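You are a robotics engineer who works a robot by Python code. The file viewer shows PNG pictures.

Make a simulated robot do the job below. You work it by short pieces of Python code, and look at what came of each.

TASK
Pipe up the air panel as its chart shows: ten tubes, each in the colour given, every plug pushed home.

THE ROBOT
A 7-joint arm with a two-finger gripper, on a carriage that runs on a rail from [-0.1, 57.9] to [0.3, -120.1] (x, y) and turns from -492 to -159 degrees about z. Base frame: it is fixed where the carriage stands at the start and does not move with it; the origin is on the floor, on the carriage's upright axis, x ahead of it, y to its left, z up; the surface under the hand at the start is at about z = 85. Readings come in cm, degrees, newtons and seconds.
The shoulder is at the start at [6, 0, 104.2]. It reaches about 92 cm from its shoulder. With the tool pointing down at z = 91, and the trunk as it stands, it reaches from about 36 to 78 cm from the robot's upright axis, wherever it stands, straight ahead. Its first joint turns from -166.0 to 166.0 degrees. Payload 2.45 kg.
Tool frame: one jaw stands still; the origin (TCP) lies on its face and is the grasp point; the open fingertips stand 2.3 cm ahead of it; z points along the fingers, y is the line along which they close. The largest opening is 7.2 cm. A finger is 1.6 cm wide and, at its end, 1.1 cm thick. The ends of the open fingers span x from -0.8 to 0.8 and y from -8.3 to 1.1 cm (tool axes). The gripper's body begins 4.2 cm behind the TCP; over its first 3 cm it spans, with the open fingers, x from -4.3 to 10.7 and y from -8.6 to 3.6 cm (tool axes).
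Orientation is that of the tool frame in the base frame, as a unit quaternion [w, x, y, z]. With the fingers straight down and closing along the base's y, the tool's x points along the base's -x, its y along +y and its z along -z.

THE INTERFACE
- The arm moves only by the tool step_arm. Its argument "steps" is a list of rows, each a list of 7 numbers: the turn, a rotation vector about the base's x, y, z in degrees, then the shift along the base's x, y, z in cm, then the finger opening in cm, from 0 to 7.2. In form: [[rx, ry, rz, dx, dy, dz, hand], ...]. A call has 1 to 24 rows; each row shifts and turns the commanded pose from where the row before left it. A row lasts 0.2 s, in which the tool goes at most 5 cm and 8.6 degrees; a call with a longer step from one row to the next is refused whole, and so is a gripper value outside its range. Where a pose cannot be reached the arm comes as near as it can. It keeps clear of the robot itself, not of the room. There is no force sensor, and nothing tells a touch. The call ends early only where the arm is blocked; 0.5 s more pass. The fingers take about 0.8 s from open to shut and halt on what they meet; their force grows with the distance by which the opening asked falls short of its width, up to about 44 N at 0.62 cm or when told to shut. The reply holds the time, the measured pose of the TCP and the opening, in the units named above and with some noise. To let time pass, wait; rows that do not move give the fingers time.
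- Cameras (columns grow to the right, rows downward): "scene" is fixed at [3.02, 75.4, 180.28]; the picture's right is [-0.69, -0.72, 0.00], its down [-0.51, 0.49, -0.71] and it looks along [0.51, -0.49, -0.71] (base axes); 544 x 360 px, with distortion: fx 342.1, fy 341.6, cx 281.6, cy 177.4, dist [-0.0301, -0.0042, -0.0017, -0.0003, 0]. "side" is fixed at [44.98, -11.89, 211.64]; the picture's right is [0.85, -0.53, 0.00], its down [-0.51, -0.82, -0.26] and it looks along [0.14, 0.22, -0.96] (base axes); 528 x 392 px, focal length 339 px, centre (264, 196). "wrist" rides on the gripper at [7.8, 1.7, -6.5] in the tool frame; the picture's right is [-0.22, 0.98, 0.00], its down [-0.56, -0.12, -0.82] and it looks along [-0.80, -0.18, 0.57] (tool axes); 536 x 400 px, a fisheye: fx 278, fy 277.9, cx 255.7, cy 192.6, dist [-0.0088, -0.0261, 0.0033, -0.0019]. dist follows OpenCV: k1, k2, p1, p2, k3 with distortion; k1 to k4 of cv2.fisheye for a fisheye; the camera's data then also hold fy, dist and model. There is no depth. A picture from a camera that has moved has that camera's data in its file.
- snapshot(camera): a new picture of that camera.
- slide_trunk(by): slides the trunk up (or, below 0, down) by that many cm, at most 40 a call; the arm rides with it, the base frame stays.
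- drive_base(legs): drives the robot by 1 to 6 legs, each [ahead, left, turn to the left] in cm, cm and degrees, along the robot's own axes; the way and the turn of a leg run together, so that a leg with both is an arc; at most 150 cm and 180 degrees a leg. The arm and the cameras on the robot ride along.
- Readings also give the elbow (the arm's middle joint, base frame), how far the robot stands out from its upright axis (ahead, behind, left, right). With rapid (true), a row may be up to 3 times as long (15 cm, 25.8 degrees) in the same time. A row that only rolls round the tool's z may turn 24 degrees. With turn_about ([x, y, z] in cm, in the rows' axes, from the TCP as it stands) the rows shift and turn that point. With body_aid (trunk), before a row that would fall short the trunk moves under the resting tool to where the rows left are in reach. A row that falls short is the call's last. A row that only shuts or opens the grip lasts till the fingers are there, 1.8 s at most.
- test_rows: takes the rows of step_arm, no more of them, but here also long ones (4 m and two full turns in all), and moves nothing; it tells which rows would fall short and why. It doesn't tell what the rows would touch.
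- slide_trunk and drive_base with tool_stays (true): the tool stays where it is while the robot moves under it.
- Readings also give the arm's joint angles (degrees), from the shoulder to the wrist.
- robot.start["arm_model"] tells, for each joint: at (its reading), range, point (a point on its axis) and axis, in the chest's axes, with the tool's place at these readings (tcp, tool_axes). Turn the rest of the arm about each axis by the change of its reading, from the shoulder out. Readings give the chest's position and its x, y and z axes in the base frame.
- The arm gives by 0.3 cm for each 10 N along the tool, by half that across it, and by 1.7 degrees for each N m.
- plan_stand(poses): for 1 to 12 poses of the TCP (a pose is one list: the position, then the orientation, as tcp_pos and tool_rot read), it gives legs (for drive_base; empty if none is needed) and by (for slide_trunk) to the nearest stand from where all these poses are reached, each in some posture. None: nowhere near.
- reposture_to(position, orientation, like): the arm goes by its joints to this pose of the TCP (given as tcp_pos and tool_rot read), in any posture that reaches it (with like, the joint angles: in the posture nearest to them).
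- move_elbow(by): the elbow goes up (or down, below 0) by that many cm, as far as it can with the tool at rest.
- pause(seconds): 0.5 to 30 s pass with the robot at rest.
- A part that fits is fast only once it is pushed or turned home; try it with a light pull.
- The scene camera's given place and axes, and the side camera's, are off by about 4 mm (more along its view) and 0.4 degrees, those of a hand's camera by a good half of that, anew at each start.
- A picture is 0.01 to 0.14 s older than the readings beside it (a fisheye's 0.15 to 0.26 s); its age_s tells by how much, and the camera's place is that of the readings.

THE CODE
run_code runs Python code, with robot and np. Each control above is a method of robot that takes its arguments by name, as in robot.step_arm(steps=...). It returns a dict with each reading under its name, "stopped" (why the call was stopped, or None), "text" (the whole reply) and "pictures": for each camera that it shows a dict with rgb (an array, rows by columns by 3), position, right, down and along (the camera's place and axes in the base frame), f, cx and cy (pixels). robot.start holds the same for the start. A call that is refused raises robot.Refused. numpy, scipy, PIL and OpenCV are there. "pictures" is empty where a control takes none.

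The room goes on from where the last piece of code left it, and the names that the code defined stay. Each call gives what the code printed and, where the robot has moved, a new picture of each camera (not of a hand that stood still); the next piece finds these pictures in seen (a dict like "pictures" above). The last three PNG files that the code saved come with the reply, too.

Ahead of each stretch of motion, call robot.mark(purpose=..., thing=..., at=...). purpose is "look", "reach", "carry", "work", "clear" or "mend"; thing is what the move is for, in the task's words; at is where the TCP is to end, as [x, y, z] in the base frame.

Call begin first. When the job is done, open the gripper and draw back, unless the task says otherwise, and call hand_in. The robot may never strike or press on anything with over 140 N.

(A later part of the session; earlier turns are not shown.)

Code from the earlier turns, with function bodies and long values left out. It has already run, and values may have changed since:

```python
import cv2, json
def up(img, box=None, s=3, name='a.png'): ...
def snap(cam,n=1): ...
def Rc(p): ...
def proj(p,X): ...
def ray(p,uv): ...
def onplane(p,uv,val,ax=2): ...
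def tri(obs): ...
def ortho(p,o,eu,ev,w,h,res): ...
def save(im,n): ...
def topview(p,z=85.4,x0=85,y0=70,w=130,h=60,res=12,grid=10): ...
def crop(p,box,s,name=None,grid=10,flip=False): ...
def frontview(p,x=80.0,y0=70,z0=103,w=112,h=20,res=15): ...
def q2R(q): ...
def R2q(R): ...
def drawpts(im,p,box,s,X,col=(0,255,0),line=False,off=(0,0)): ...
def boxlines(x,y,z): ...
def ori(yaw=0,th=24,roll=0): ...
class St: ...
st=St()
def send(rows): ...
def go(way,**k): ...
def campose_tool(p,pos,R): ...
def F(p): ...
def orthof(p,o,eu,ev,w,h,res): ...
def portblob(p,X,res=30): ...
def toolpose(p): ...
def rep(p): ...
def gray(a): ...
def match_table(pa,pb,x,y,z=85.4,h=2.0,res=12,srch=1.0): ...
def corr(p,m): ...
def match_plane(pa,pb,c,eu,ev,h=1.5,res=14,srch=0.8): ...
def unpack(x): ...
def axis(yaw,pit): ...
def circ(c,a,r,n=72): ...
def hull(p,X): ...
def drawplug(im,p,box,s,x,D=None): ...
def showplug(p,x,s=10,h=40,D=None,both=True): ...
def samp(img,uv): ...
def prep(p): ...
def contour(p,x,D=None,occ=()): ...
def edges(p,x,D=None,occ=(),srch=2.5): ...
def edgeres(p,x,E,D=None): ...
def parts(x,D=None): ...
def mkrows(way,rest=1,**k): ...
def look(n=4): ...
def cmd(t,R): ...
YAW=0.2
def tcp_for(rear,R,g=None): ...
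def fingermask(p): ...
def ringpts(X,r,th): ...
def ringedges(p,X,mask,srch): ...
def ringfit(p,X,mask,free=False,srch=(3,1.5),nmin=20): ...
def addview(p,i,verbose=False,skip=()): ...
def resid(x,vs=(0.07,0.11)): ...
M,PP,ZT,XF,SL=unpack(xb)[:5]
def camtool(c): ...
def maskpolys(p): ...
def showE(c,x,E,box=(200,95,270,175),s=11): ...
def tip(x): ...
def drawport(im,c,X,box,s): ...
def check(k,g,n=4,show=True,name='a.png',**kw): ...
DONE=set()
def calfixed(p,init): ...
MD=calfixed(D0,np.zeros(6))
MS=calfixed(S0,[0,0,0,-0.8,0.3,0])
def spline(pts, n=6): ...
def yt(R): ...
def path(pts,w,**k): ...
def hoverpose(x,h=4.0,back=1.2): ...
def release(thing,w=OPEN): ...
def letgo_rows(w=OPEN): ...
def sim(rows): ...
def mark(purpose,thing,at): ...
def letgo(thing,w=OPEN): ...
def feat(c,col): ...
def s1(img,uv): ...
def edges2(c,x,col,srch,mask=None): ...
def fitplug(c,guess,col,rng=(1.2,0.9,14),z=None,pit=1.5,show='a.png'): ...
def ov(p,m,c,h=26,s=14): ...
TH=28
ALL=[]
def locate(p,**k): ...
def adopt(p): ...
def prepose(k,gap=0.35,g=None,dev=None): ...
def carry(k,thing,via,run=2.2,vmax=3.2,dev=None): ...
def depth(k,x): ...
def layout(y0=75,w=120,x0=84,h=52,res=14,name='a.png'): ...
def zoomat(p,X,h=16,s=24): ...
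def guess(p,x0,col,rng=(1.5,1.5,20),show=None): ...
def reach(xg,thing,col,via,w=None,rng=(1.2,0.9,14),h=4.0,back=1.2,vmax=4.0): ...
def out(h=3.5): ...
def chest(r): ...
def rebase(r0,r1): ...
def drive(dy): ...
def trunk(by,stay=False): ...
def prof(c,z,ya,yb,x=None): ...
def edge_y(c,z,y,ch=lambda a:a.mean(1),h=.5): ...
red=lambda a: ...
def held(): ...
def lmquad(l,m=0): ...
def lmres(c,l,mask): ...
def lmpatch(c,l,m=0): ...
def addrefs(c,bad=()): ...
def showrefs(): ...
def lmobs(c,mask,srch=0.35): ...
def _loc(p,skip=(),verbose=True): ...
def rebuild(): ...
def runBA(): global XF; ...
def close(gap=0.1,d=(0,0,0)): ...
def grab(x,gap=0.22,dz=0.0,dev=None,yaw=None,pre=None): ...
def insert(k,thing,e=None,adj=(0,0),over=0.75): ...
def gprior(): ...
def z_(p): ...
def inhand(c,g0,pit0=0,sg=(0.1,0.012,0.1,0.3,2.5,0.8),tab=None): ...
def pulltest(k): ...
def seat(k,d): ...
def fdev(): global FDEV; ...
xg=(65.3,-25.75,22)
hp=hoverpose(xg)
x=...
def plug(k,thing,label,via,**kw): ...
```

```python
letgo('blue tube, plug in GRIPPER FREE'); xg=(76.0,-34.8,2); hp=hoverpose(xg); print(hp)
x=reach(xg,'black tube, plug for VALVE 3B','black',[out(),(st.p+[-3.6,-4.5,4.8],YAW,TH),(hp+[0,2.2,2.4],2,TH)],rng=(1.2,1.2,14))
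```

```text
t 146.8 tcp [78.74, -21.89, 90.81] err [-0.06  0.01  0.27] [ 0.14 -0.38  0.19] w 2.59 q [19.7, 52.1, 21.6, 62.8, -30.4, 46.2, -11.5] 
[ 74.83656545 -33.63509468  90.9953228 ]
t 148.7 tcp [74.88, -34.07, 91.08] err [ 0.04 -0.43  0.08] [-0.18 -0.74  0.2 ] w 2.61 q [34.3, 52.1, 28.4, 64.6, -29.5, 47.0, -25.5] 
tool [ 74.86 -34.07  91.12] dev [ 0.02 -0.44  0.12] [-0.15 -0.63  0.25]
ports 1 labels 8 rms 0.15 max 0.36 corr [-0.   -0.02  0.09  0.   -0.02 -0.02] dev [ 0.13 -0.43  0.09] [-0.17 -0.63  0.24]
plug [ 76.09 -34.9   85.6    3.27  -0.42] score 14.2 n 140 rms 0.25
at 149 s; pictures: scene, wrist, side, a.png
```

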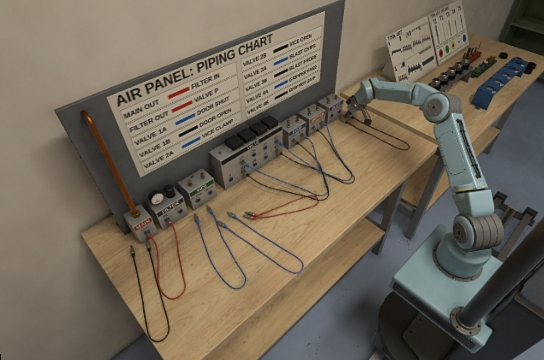

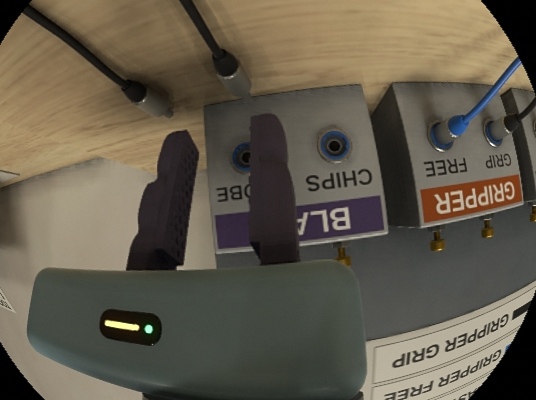

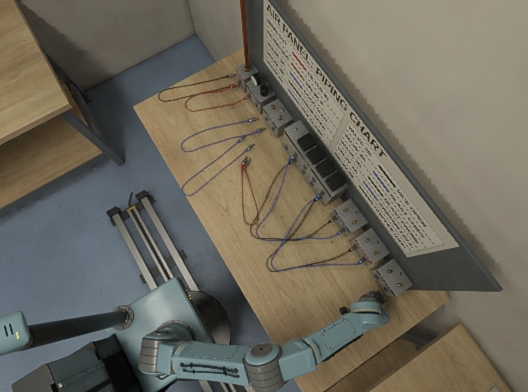

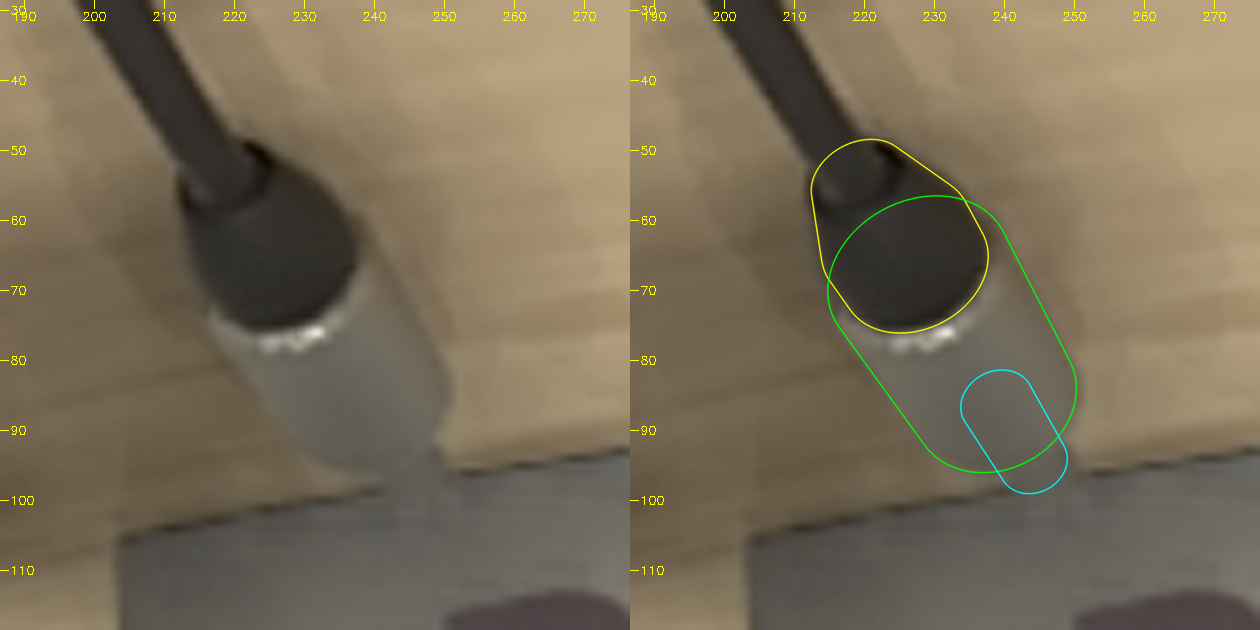

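```python
W=seen['wrist']
cw=np.array([7.8,1.7,-6.5]);Rw=np.array([[-0.22,0.98,0],[-0.56,-0.12,-0.82],[-0.80,-0.18,0.57]])
K=np.array([[278,0,255.7],[0,277.9,192.6],[0,0,1]]);Dd=np.array([-0.0088,-0.0261,0.0033,-0.0019])
for uv in [(45,268),(130,271),(200,269),(260,265),(300,262),(345,262),(365,290),(28,340),(135,271),(178,270),(255,264),(300,262),(180,130),(265,114)]:
    n=cv2.fisheye.undistortPoints(np.array([[uv]],float),K,Dd)[0,0];d=np.r_[n,1]@Rw
    print(uv,'z=-4.2',(cw+d*(-4.2+6.5)/d[2]).round(2),'x=0.8',(cw+d*(0.8-7.8)/d[0]).round(2),'x=2',(cw+d*(2-7.8)/d[0]).round(2))
print({k:PP[k].round(2) for k in PP})
```

```text
(45, 268) z=-4.2 [ 1.26 -8.44 -4.2 ] x=0.8 [ 0.8  -9.15 -4.04] x=2 [ 2.   -7.29 -4.46]
(130, 271) z=-4.2 [ 1.43 -3.53 -4.2 ] x=0.8 [ 0.8  -4.05 -3.97] x=2 [ 2.   -3.07 -4.4 ]
(200, 269) z=-4.2 [ 1.52 -1.18 -4.2 ] x=0.8 [ 0.8  -1.51 -3.93] x=2 [ 2.   -0.96 -4.37]
(260, 265) z=-4.2 [ 1.56  0.41 -4.2 ] x=0.8 [ 0.8   0.26 -3.92] x=2 [ 2.    0.5  -4.36]
(300, 262) z=-4.2 [ 1.52  1.38 -4.2 ] x=0.8 [ 0.8   1.34 -3.94] x=2 [ 2.    1.41 -4.38]
(345, 262) z=-4.2 [ 1.12  2.5  -4.2 ] x=0.8 [ 0.8   2.54 -4.09] x=2 [ 2.    2.39 -4.5 ]
(365, 290) z=-4.2 [-2.41  3.54 -4.2 ] x=0.8 [ 0.8   2.96 -4.92] x=2 [ 2.    2.75 -5.19]
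(28, 340) z=-4.2 [23.94 27.7  -4.2 ] x=0.8 [ 0.8  -9.58 -7.5 ] x=2 [ 2.   -7.64 -7.33]
(135, 271) z=-4.2 [ 1.44 -3.34 -4.2 ] x=0.8 [ 0.8  -3.84 -3.97] x=2 [ 2.   -2.89 -4.4 ]
(178, 270) z=-4.2 [ 1.5  -1.84 -4.2 ] x=0.8 [ 0.8  -2.23 -3.95] x=2 [ 2.   -1.56 -4.38]
(255, 264) z=-4.2 [ 1.66  0.31 -4.2 ] x=0.8 [ 0.8   0.12 -3.88] x=2 [ 2.    0.39 -4.33]
(300, 262) z=-4.2 [ 1.52  1.38 -4.2 ] x=0.8 [ 0.8   1.34 -3.94] x=2 [ 2.    1.41 -4.38]
(180, 130) z=-4.2 [ 5.98  0.4  -4.2 ] x=0.8 [ 0.8  -3.28  2.32] x=2 [ 2.   -2.43  0.81]
(265, 114) z=-4.2 [ 5.97  1.38 -4.2 ] x=0.8 [0.8  0.49 2.28] x=2 [2.   0.7  0.78]
{'MAIN': array([80.18, 62.58, 88.98]), 'FIN': array([80.21, 55.16, 88.98]), 'FOUT': array([80.23, 49.96, 88.98]), 'CLAMP': array([80.26, 42.67, 88.98]), 'VOPEN': array([80.28, 37.47, 88.98]), 'P': array([80.32, 28.07, 88.98]), '1B': array([80.34, 22.07, 88.98]), '2B': array([80.36, 16.25, 88.98]), '3B': array([80.39, 10.45, 88.98]), '4B': array([80.41,  4.65, 88.98]), '1A': array([80.34, 22.06, 93.99]), '2A': array([80.36, 16.26, 93.99]), '3A': array([80.39, 10.45, 93.99]), '4A': array([80.41,  4.65, 93.99]), 'DOPEN': array([80.45, -4.86, 88.98]), 'DSHUT': array([ 80.47, -10.09,  88.98]), 'GRIP': array([ 80.5 , -17.4 ,  88.98]), 'FREE': array([ 80.52, -22.62,  88.98]), 'CHIPS': array([ 80.55, -29.93,  88.98]), 'PROBE': array([ 80.57, -35.13,  88.98])}
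at 149 s; pictures: none, as the robot has not moved
```

```python
if grab(x):
    FDEV=np.array([0.15,-0.15,0.1])
    plug('3B','black tube','VALVE 3B',[(st.p+[-2,0,5],x[3],TH),(np.array([69.5,-31,100]),2,TH),(np.array([69,-10,102.5]),1,TH),(np.array([70,9.5,102]),YAW,TH),(np.array([71.5,11.2,95]),YAW,TH)],vmax=3.4)
```

```text
t 150.5 tcp [75.99, -34.14, 87.61] err [-0.03 -0.44  0.4 ] [ 0.07 -0.49  0.29] w 1.12 q [33.6, 56.3, 28.3, 62.6, -29.4, 45.3, -26.6] 
tool [ 76.06 -34.05  87.54] dev [ 0.05 -0.35  0.33] [ 0.01 -0.28  0.19]
ports 1 labels 6 rms 0.1 max 0.23 corr [-0.12 -0.11  0.01  0.02 -0.01  0.01] dev [ 0.06 -0.43  0.21] [ 0.02 -0.26  0.17]
grip [ 0.81 -0.58  1.54  0.3  -0.52 -0.19] plug [ 76.13 -34.7   85.68   3.75  -0.27]
t 155.8 tcp [76.45, 10.98, 90.95] err [-0.13 -0.18  0.31] [ 0.   -0.38  0.27] w 1.12 q [-12.3, 52.3, 16.0, 60.6, -44.9, 51.6, 23.0] 
t 156.1 tcp [76.48, 10.98, 90.9] err [-0.1  -0.18  0.26] [ 0.   -0.38  0.27] w 1.12 q [-12.3, 52.4, 16.0, 60.6, -44.9, 51.6, 23.0] 
tool [76.44 10.81 90.77] dev [-0.13 -0.35  0.13] [-0.03 -0.28  0.32]
ports 3 labels 6 rms 0.16 max 0.64 corr [ 0.01  0.04  0.1  -0.01  0.03 -0.02] dev [ 0.01 -0.34  0.16] [-0.05 -0.28  0.35]
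grip [ 0.81 -0.57  1.61  0.33  0.93  0.31] plug [76.64 10.25 89.01  0.88  1.21] tip-port [-0.45 -0.15  0.1 ]
t 157.0 tcp [77.89, 11.03, 90.73] err [-0.09 -0.28  0.19] [ 0.03 -0.35  0.16] w 1.12 q [-12.6, 54.9, 16.1, 55.3, -44.9, 54.6, 20.2] 
tool [77.81 10.97 90.75] dev [-0.17 -0.34  0.21] [ 0.01 -0.23  0.1 ]
ports 3 labels 5 rms 0.21 max 0.73 corr [-0.04 -0.02 -0.01  0.02  0.04 -0.09] dev [-0.16 -0.34  0.19] [-0.07 -0.2   0.15]
grip [ 0.81 -0.57  1.6   0.33  1.68  0.22] plug [77.87 10.39 88.95  0.69  1.89] tip-port [ 0.78 -0.02  0.08]
t 158.0 tcp [78.72, 10.86, 90.78] err [-0.53 -0.45  0.24] [-0.    0.34 -0.2 ] w 1.12 q [-13.0, 56.9, 16.0, 50.9, -44.8, 57.8, 17.7] 
tool [78.56 10.95 90.75] dev [-0.69 -0.36  0.21] [-0.04  0.41 -0.13]
ports 2 labels 6 rms 0.21 max 0.75 corr [ 0.01 -0.01 -0.01 -0.02  0.05 -0.05] dev [-0.67 -0.32  0.21] [-0.1   0.39 -0.08]
grip [ 0.79 -0.57  1.61  0.68  4.02  0.21] plug [78.63 10.42 88.97  0.8   3.63] tip-port [1.53 0.02 0.19]
t 158.8 tcp [78.47, 10.96, 90.73] err [ 0.29 -0.35  0.19] [-0.05 -0.85  0.5 ] w 1.12 q [-12.7, 55.5, 16.0, 54.1, -44.8, 54.3, 19.7] 
tool [78.29 10.84 90.76] dev [ 0.11 -0.47  0.22] [-0.03 -0.81  0.45]
ports 2 labels 6 rms 0.2 max 0.77 corr [ 0.1  -0.07  0.14  0.01  0.04 -0.01] dev [ 0.29 -0.35  0.16] [-0.04 -0.8   0.49]
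grip [ 0.84 -0.57  1.58  0.22  1.03  0.35] plug [78.5  10.38 88.91  0.91  1.83] tip-port [ 1.41 -0.01  0.04]
HOLDS [-0.08 -0.04 -0.06]
at 159 s; pictures: scene, wrist, side, a.png
```

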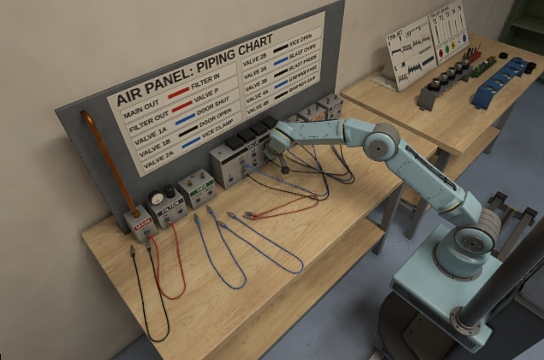

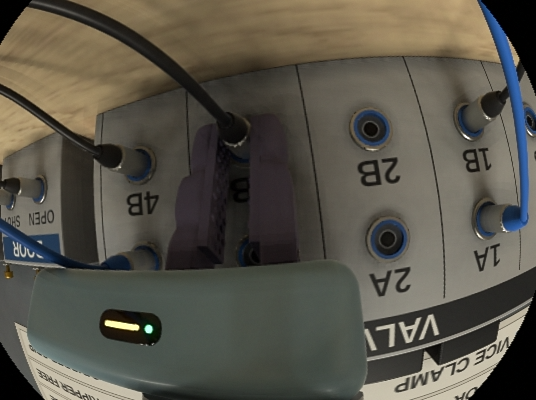

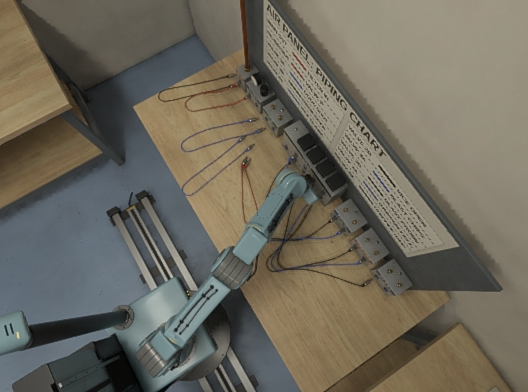

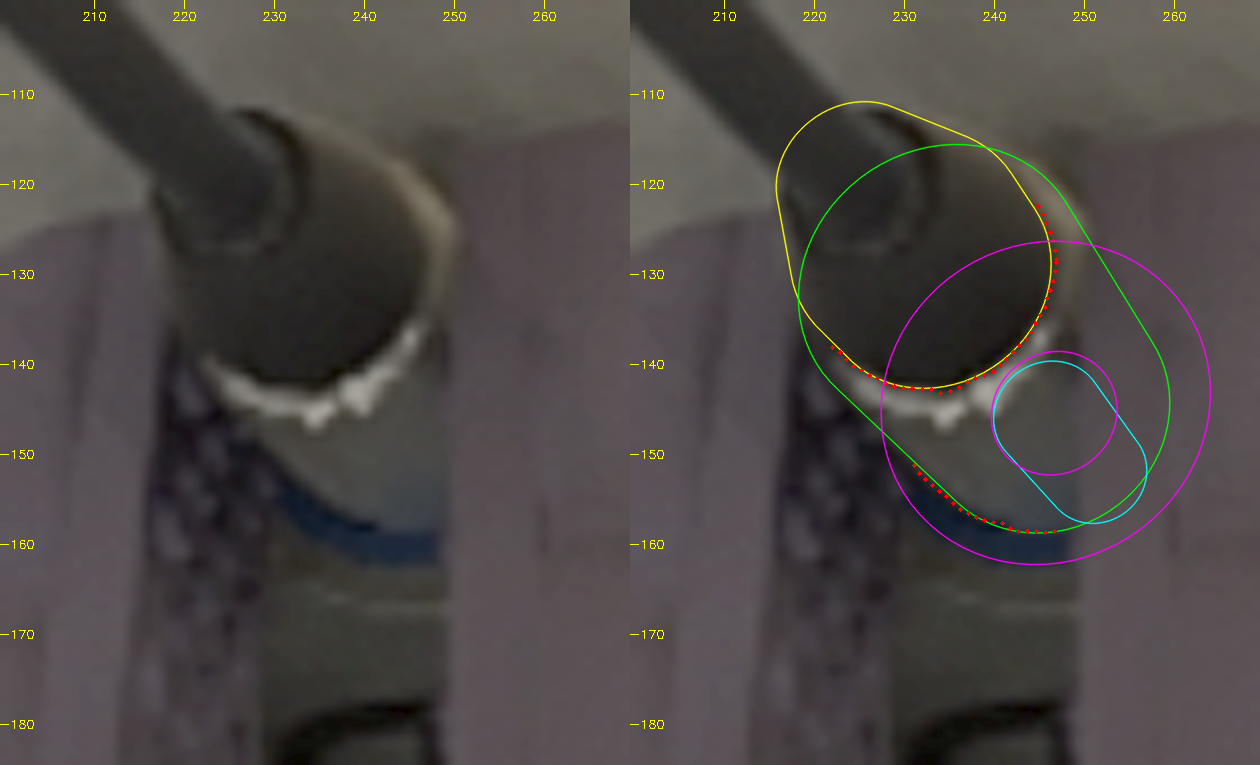

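```python
layout(y0=20,w=65,res=22,h=40,name='b.png')
```

```text
at 159 s; pictures: b.png
```

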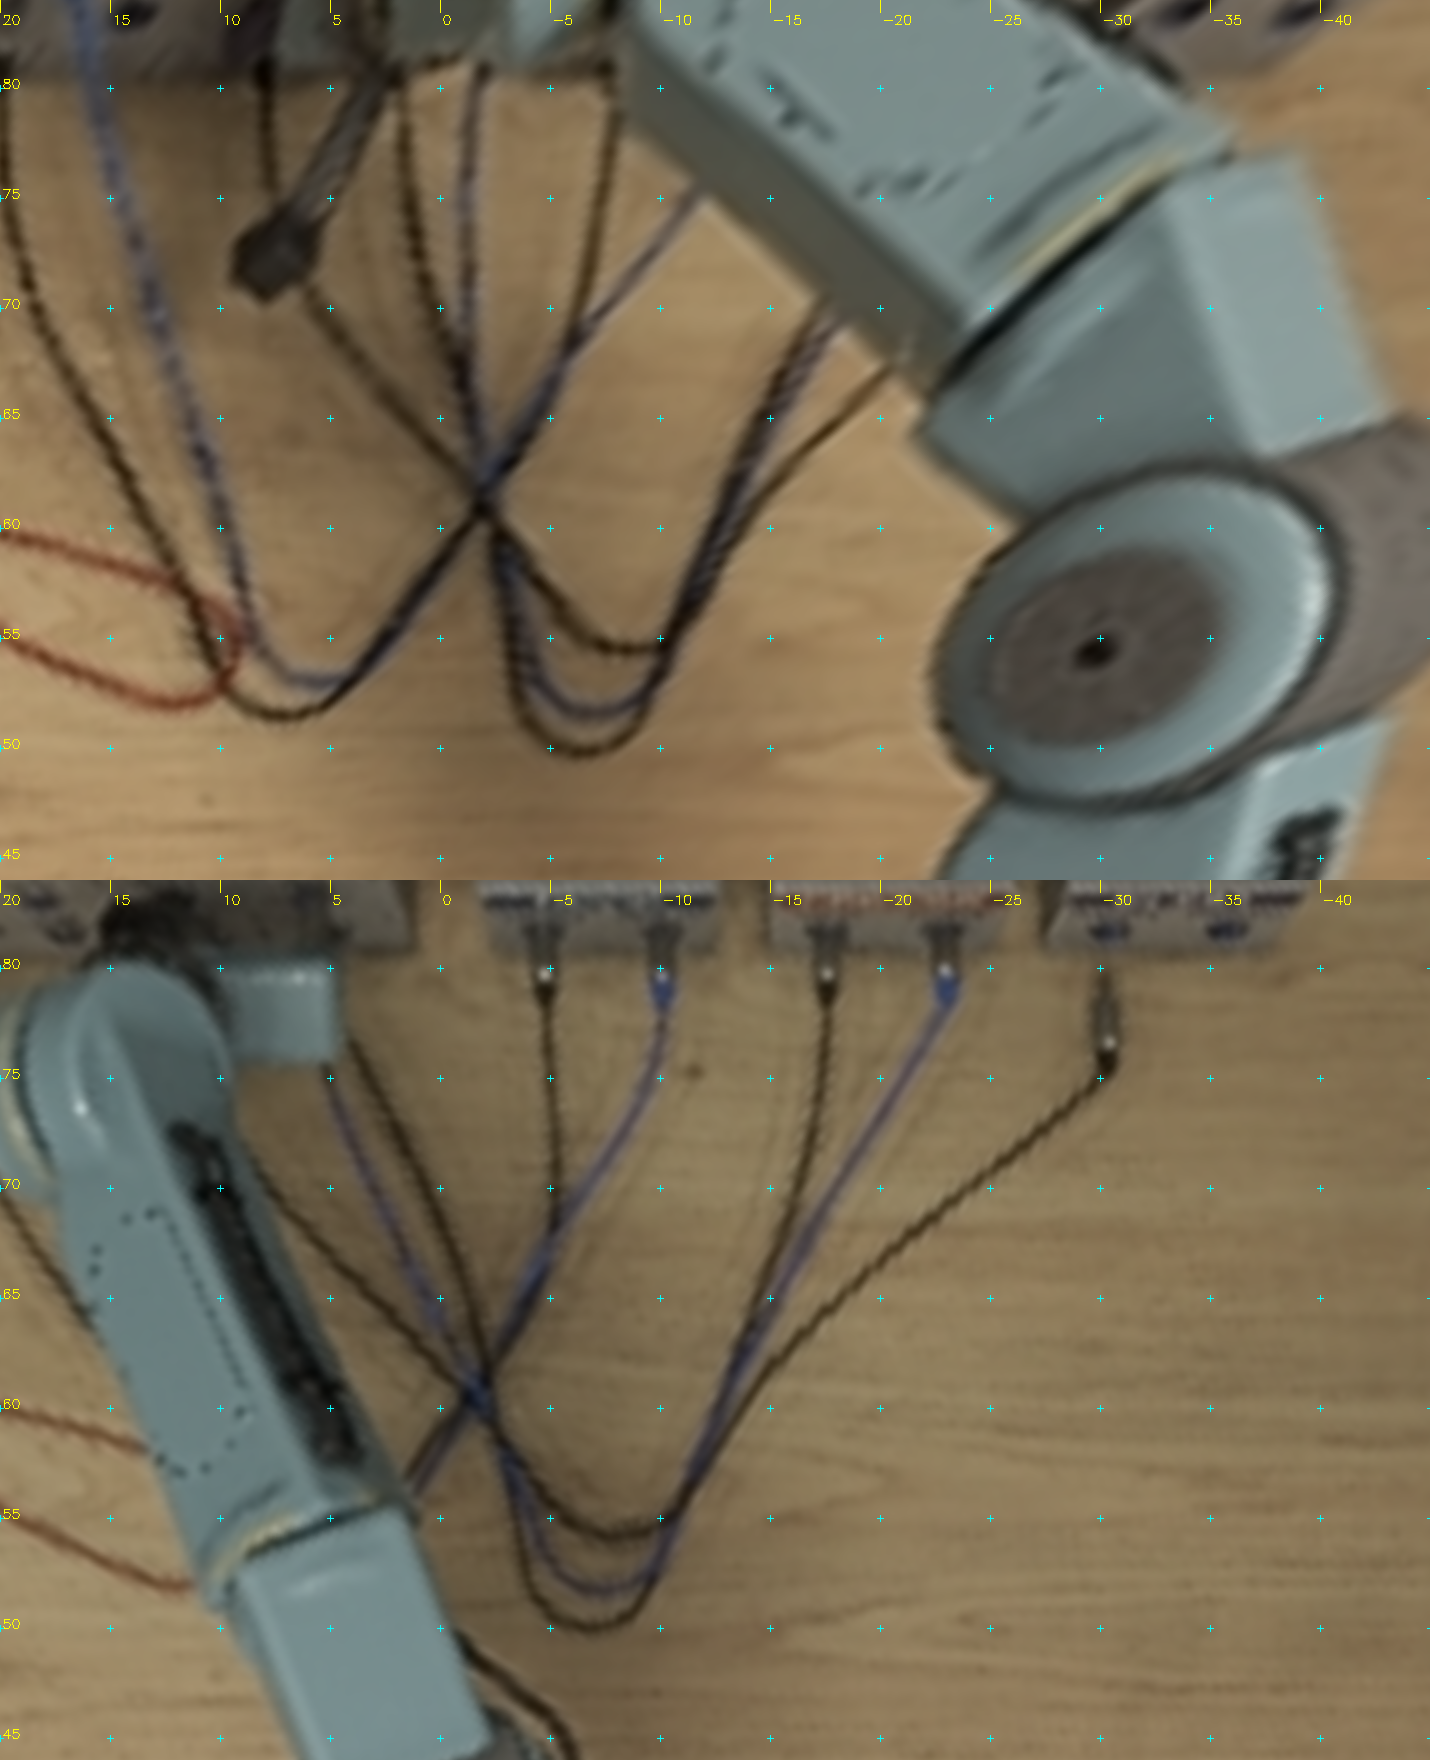

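```python
letgo('black tube, plug in VALVE 3B'); xg=(76.4,-30.3,2); hp=hoverpose(xg); print(hp)
x=reach(xg,'black tube, plug for BLAST PROBE','black',[out(4.5),(np.array([73,9,100]),YAW,TH),(np.array([71.5,-8,100]),1,TH),(hp+[-1.5,2.5,6.5],2,TH)],rng=(1.2,1.2,14))
```

```text
t 159.5 tcp [78.48, 11.12, 90.64] err [ 0.05 -0.19  0.1 ] [-0.05 -0.6   0.49] w 2.59 q [-12.8, 55.8, 16.0, 53.6, -44.7, 55.0, 19.2] 
[ 75.23656545 -29.13509468  90.9953228 ]
t 163.1 tcp [75.16, -29.28, 91.19] err [-0.08 -0.14  0.19] [ 0.07 -0.49  0.14] w 2.59 q [31.4, 50.2, 28.8, 68.6, -31.7, 44.6, -18.4] 
tool [ 75.09 -29.4   91.15] dev [-0.15 -0.27  0.16] [-0.05 -0.44  0.29]
ports 0 labels 8 rms 0.16 max 0.3 corr [-0.06 -0.06  0.09  0.02 -0.03  0.05] dev [-0.04 -0.32  0.08] [ 0.   -0.42  0.25]
plug [ 76.3  -30.31  85.6    0.93   1.37] score 13.1 n 126 rms 0.27
at 163 s; pictures: scene, wrist, side, a.png
```

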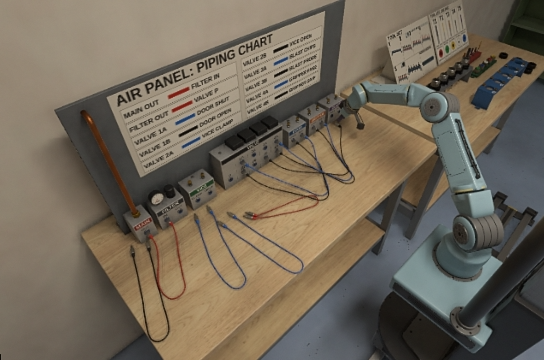

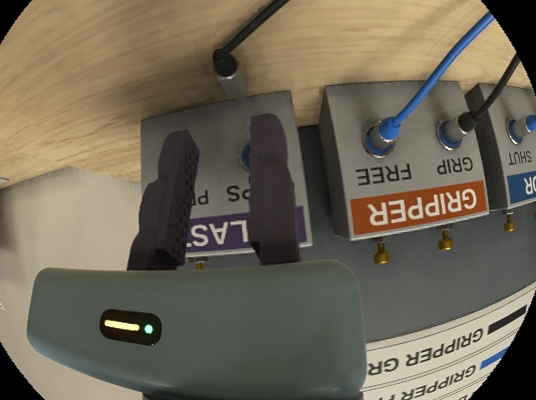

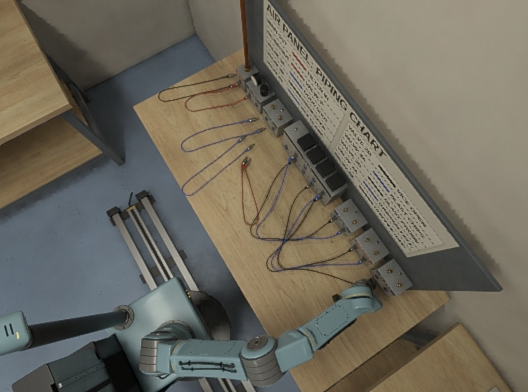

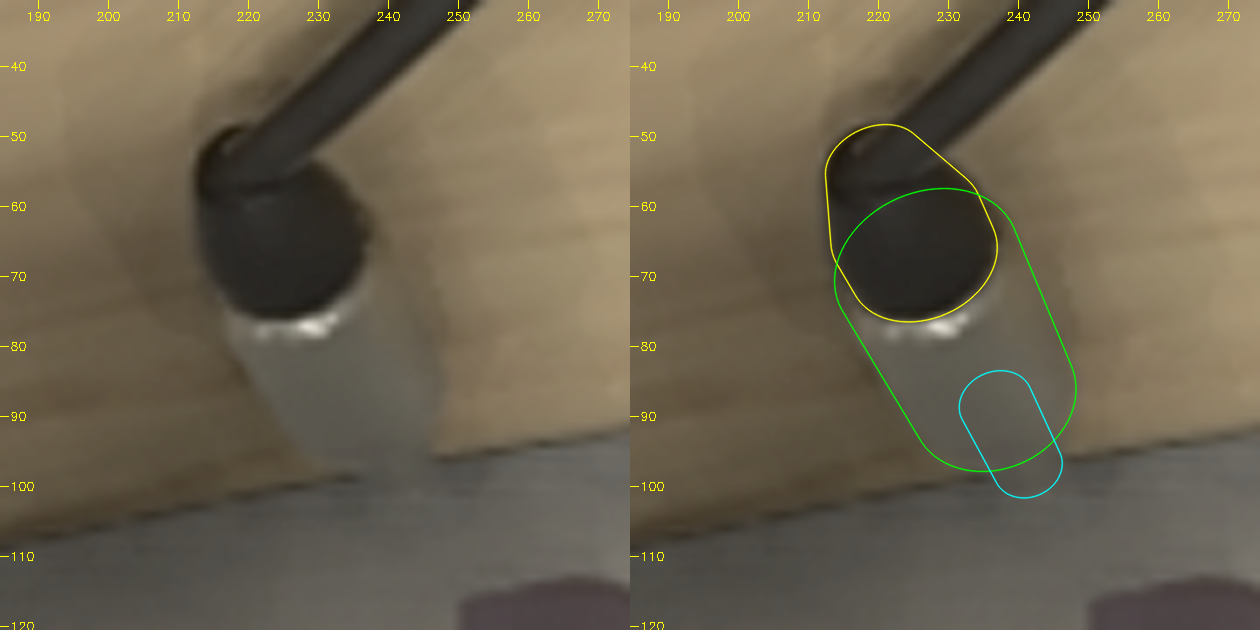

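```python
print(len(ALL))
keep=(st.dp.copy(),st.c)
ims=[]
for i in (-7,-6):
    p=ALL[i]; print(p['position'].round(1))
print([ (i,np.round(ALL[i]['position'],1)) for i in range(-9,0)])
```

```text
13
[ 64.8 -32.6  93.1]
[ 66.  -32.8  89.6]
[(-9, array([ 68.7, -20.2,  93.1])), (-8, array([ 68.6, -20.3,  92.8])), (-7, array([ 64.8, -32.6,  93.1])), (-6, array([ 66. , -32.8,  89.6])), (-5, array([66.5, 12.6, 92.8])), (-4, array([67.8, 12.8, 92.8])), (-3, array([68.6, 12.8, 92.9])), (-2, array([68.3, 12.6, 92.7])), (-1, array([ 65.1, -28. ,  93.1]))]
at 163 s; pictures: none, as the robot has not moved
```

```python
ims=[]
for i,k in ((-7,'PROBE'),(-7,'CHIPS'),(-6,'PROBE'),(-1,'CHIPS')):
    c=_loc(ALL[i],skip=DONE,verbose=False);u=proj(c,PP[k])[0].round().astype(int);box=np.array([u[0]-28,u[1]-28,u[0]+28,u[1]+28])
    im=crop(c,box,8);drawport(im,c,PP[k],box,8);ims.append(im);print(ALL[i]['e'])
st.dp,st.c=keep
save(np.hstack(ims),'a.png')
```

```text
{'CHIPS': [-0.0, 0.0], 'lGRIP': [-0.1, -0.0], 'lFREE': [-0.0, 0.0], 'lCHIPS': [0.2, -0.2], 'lG-3.9': [-0.0, 0.1], 'lG-1.4': [-0.1, 0.1], 'lG1.4': [-0.3, -0.1], 'lG3.9': [0.2, -0.1], 'lB3.9': [0.4, -0.1]}
{'CHIPS': [-0.0, 0.0], 'lGRIP': [-0.1, -0.0], 'lFREE': [-0.0, 0.0], 'lCHIPS': [0.2, -0.2], 'lG-3.9': [-0.0, 0.1], 'lG-1.4': [-0.1, 0.1], 'lG1.4': [-0.3, -0.1], 'lG3.9': [0.2, -0.1], 'lB3.9': [0.4, -0.1]}
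{'CHIPS': [-0.0, -0.0], 'lGRIP': [0.0, 0.0], 'lFREE': [-0.0, 0.1], 'lG-3.9': [0.0, 0.1], 'lG-1.4': [-0.1, 0.1], 'lG1.4': [-0.2, 0.0], 'lG3.9': [0.2, -0.1]}
{'lDSHUT': [-0.1, 0.1], 'lGRIP': [0.0, -0.2], 'lFREE': [0.0, -0.2], 'lD-3.9': [0.0, 0.2], 'lG-3.9': [0.0, -0.2], 'lG-1.4': [-0.1, -0.1], 'lG1.4': [-0.3, -0.3], 'lG3.9': [0.2, -0.3]}
at 163 s; pictures: a.png
```

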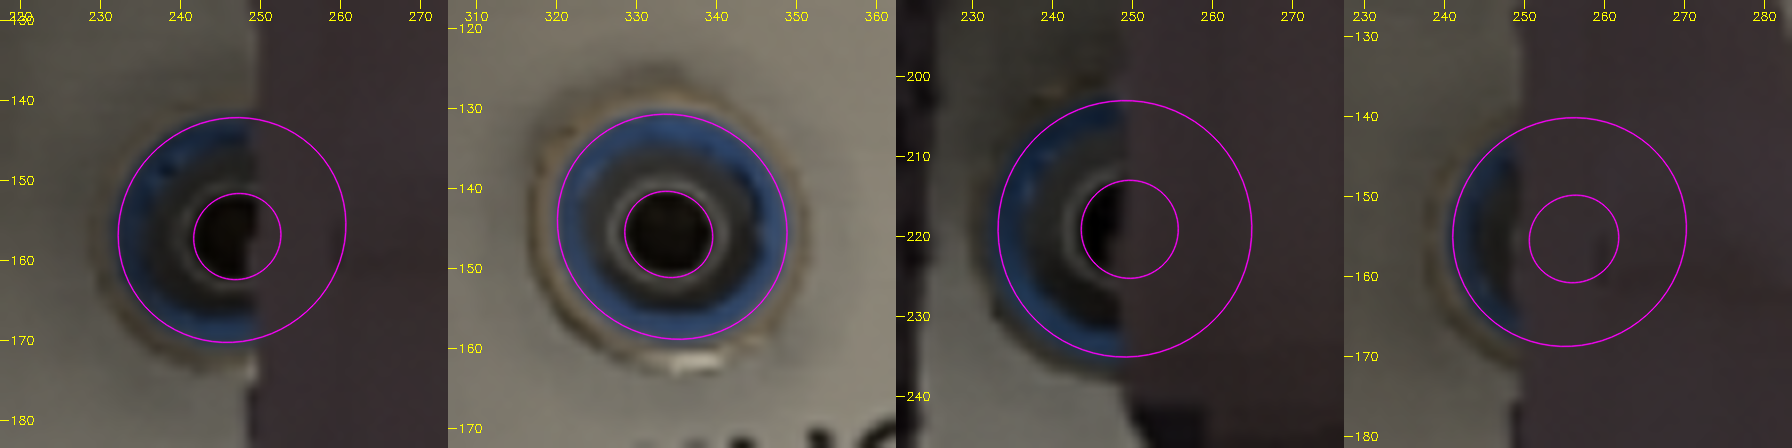

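```python
if grab(x):
    FDEV=np.array([0.03,-0.4,0.12])
    plug('PROBE','black tube','BLAST PROBE',[(st.p+[-1.3,-1.0,2.6],x[3],TH)],vmax=2.4,run=1.8)
```

```text
t 164.8 tcp [76.35, -29.45, 87.51] err [-0.03 -0.25  0.29] [ 0.12 -0.6   0.52] w 1.16 q [29.8, 53.8, 27.0, 67.4, -31.8, 41.4, -16.3] 
tool [ 76.29 -29.5   87.42] dev [-0.09 -0.3   0.2 ] [ 0.02 -0.37  0.39]
ports 0 labels 5 rms 0.17 max 0.37 corr [-0.07 -0.    0.01  0.   -0.01 -0.  ] dev [-0.06 -0.35  0.19] [ 0.01 -0.37  0.38]
grip [ 0.9  -0.58  1.5   0.32  0.01 -0.19] plug [ 76.26 -30.13  85.66   1.63   0.38]
t 166.7 tcp [76.95, -34.42, 90.62] err [-0.03 -0.25  0.01] [ 0.06 -0.49  0.05] w 1.1 q [32.3, 55.6, 28.0, 57.3, -31.8, 51.2, -24.9] 
tool [ 76.86 -34.45  90.62] dev [-0.13 -0.28  0.01] [ 0.07 -0.44  0.17]
ports 1 labels 7 rms 0.16 max 0.48 corr [-0.04  0.09 -0.12 -0.02  0.01 -0.01] dev [-0.21 -0.29  0.12] [ 0.06 -0.46  0.18]
grip [ 0.85 -0.58  1.56  0.33  0.47 -0.14] plug [ 76.77 -35.04  88.95   0.71   0.93] tip-port [-0.5   0.13  0.02]
t 167.7 tcp [78.27, -34.49, 90.57] err [-0.16 -0.19 -0.02] [ 0.03 -0.13  0.16] w 1.1 q [30.6, 58.2, 27.4, 51.3, -32.6, 55.3, -26.9] 
tool [ 78.11 -34.43  90.73] dev [-0.33 -0.13  0.15] [ 0.1  -0.03  0.02]
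ports 1 labels 6 rms 0.21 max 0.5 corr [-0.22  0.02  0.01 -0.02 -0.01 -0.04] dev [-0.32 -0.33  0.15] [ 0.06 -0.04  0.02]
grip [ 0.88 -0.57  1.54  0.28  1.02  0.04] plug [ 78.06 -35.2   88.96   0.49   1.06] tip-port [ 0.79 -0.04  0.04]
t 168.5 tcp [78.78, -34.49, 90.89] err [-0.92 -0.19  0.3 ] [ 0.44  0.82 -0.09] w 1.1 q [29.3, 60.0, 26.9, 46.9, -33.1, 59.1, -28.5] 
tool [ 78.75 -34.54  90.8 ] dev [-0.95 -0.24  0.21] [ 0.37  0.83 -0.07]
ports 1 labels 6 rms 0.27 max 0.66 corr [-0.11 -0.01  0.04 -0.02 -0.   -0.05] dev [-0.91 -0.33  0.19] [ 0.32  0.82 -0.07]
grip [ 0.89 -0.57  1.53  0.17  0.5   0.02] plug [ 78.7  -35.19  89.01   0.3   -0.32] tip-port [ 1.43 -0.04  0.01]
t 169.2 tcp [78.76, -34.55, 90.66] err [ 0.15 -0.25  0.07] [-0.11 -0.6   0.24] w 1.1 q [30.2, 58.6, 27.2, 50.2, -32.5, 55.2, -27.0] 
tool [ 78.63 -34.51  90.56] dev [ 0.02 -0.2  -0.02] [-0.12 -0.5   0.19]
ports 1 labels 6 rms 0.21 max 0.37 corr [-0.09  0.18  0.14 -0.01 -0.04  0.07] dev [ 0.19 -0.32  0.13] [-0.05 -0.51  0.14]
grip [ 0.9  -0.57  1.53  0.23  0.8   0.08] plug [ 78.74 -35.19  88.95   0.57   1.31] tip-port [ 1.47 -0.03  0.04]
HOLDS [ 0.04 -0.   -0.05]
at 169 s; pictures: scene, wrist, side, a.png
```

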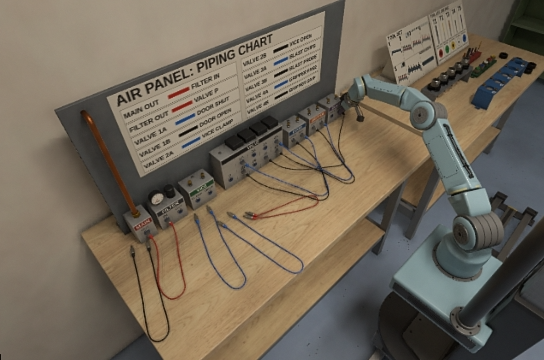

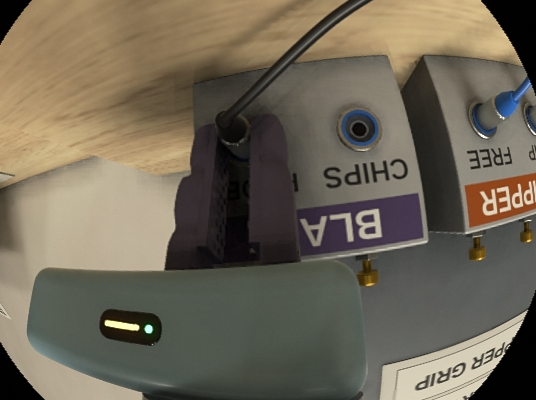

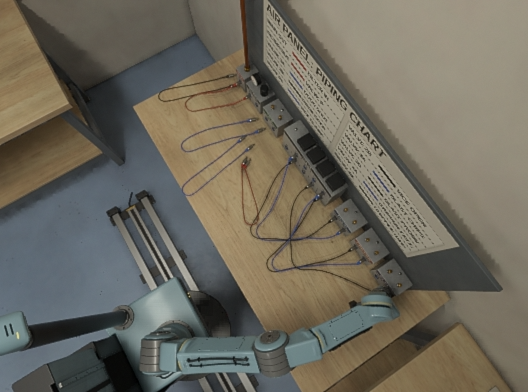

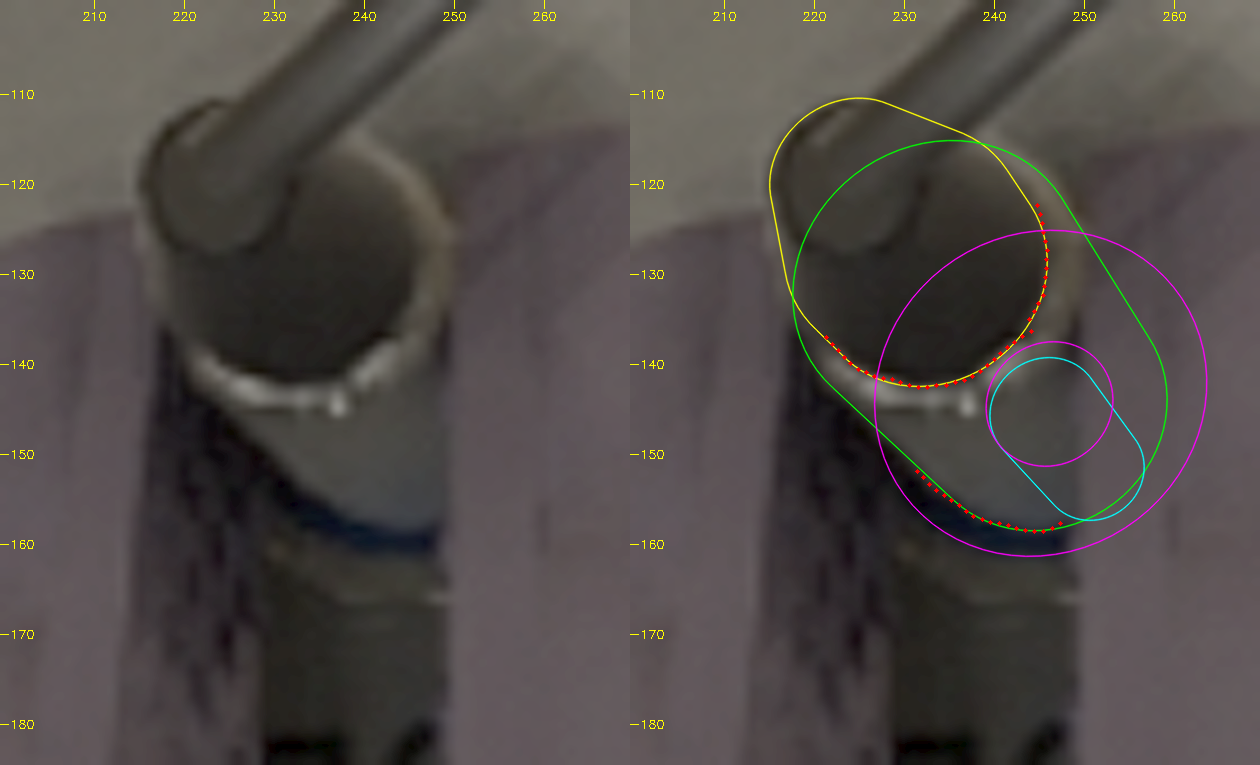

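```python
S=corr(snap('scene',8),MS);D=corr(snap('side',8),MD)
save(np.hstack([topview(p,z=ZT+.6,x0=82,y0=53,w=28,h=30,res=32,grid=5) for p in(S,D)]),'a.png')
layout(y0=80,w=85,res=17,h=52,name='b.png')
for t,yw in [((63,42.0,87.4),8),((67.3,42.5,87.2),8),((68,37.4,87.2),7),((79.5,-29,90.6),0.2),((79.5,11.2,95.6),0.2)]:
    R=ori(yw,TH);wr=np.array(t)-18.1*R[:,2];print(t,[np.linalg.norm(wr-[6,c,93.2]).round(1) for c in(-10.9,-4,-2,0,10)])
print(st.r['text'])
```

```text
(63, 42.0, 87.4) [np.float64(71.7), np.float64(66.9), np.float64(65.6), np.float64(64.3), np.float64(58.4)]
(67.3, 42.5, 87.2) [np.float64(75.0), np.float64(70.4), np.float64(69.1), np.float64(67.8), np.float64(62.3)]
(68, 37.4, 87.2) [np.float64(72.1), np.float64(67.8), np.float64(66.6), np.float64(65.5), np.float64(60.5)]
(79.5, -29, 90.6) [np.float64(68.8), np.float64(70.9), np.float64(71.7), np.float64(72.4), np.float64(77.0)]
(79.5, 11.2, 95.6) [np.float64(71.1), np.float64(69.2), np.float64(68.8), np.float64(68.5), np.float64(67.6)]
time: 169.2
tcp_pos: [78.76, -34.55, 90.66]
tool_rot: [0.247, -0.004, 0.969, 0.0]
width: 1.1
joint angles: [30.2, 58.6, 27.2, 50.2, -32.5, 55.2, -27.0]
elbow: [38.49, -27.95, 111.51]
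joints allow a turn about the tool's z of: [230.0, -150.0]
trunk travel left (down, up): [-41.5, 17.5]
robot x, y, heading: [0.19, -10.98, -0.4]
stands out: [80.6, 22.8, 90.0, 130.2]
chest position: [0.09, -11.09, 93.17]
chest axes: [[1.0, -0.0028, -0.0002], [0.0028, 1.0, 0.0001], [0.0002, -0.0001, 1.0]]
at 169 s; pictures: a.png, b.png
```

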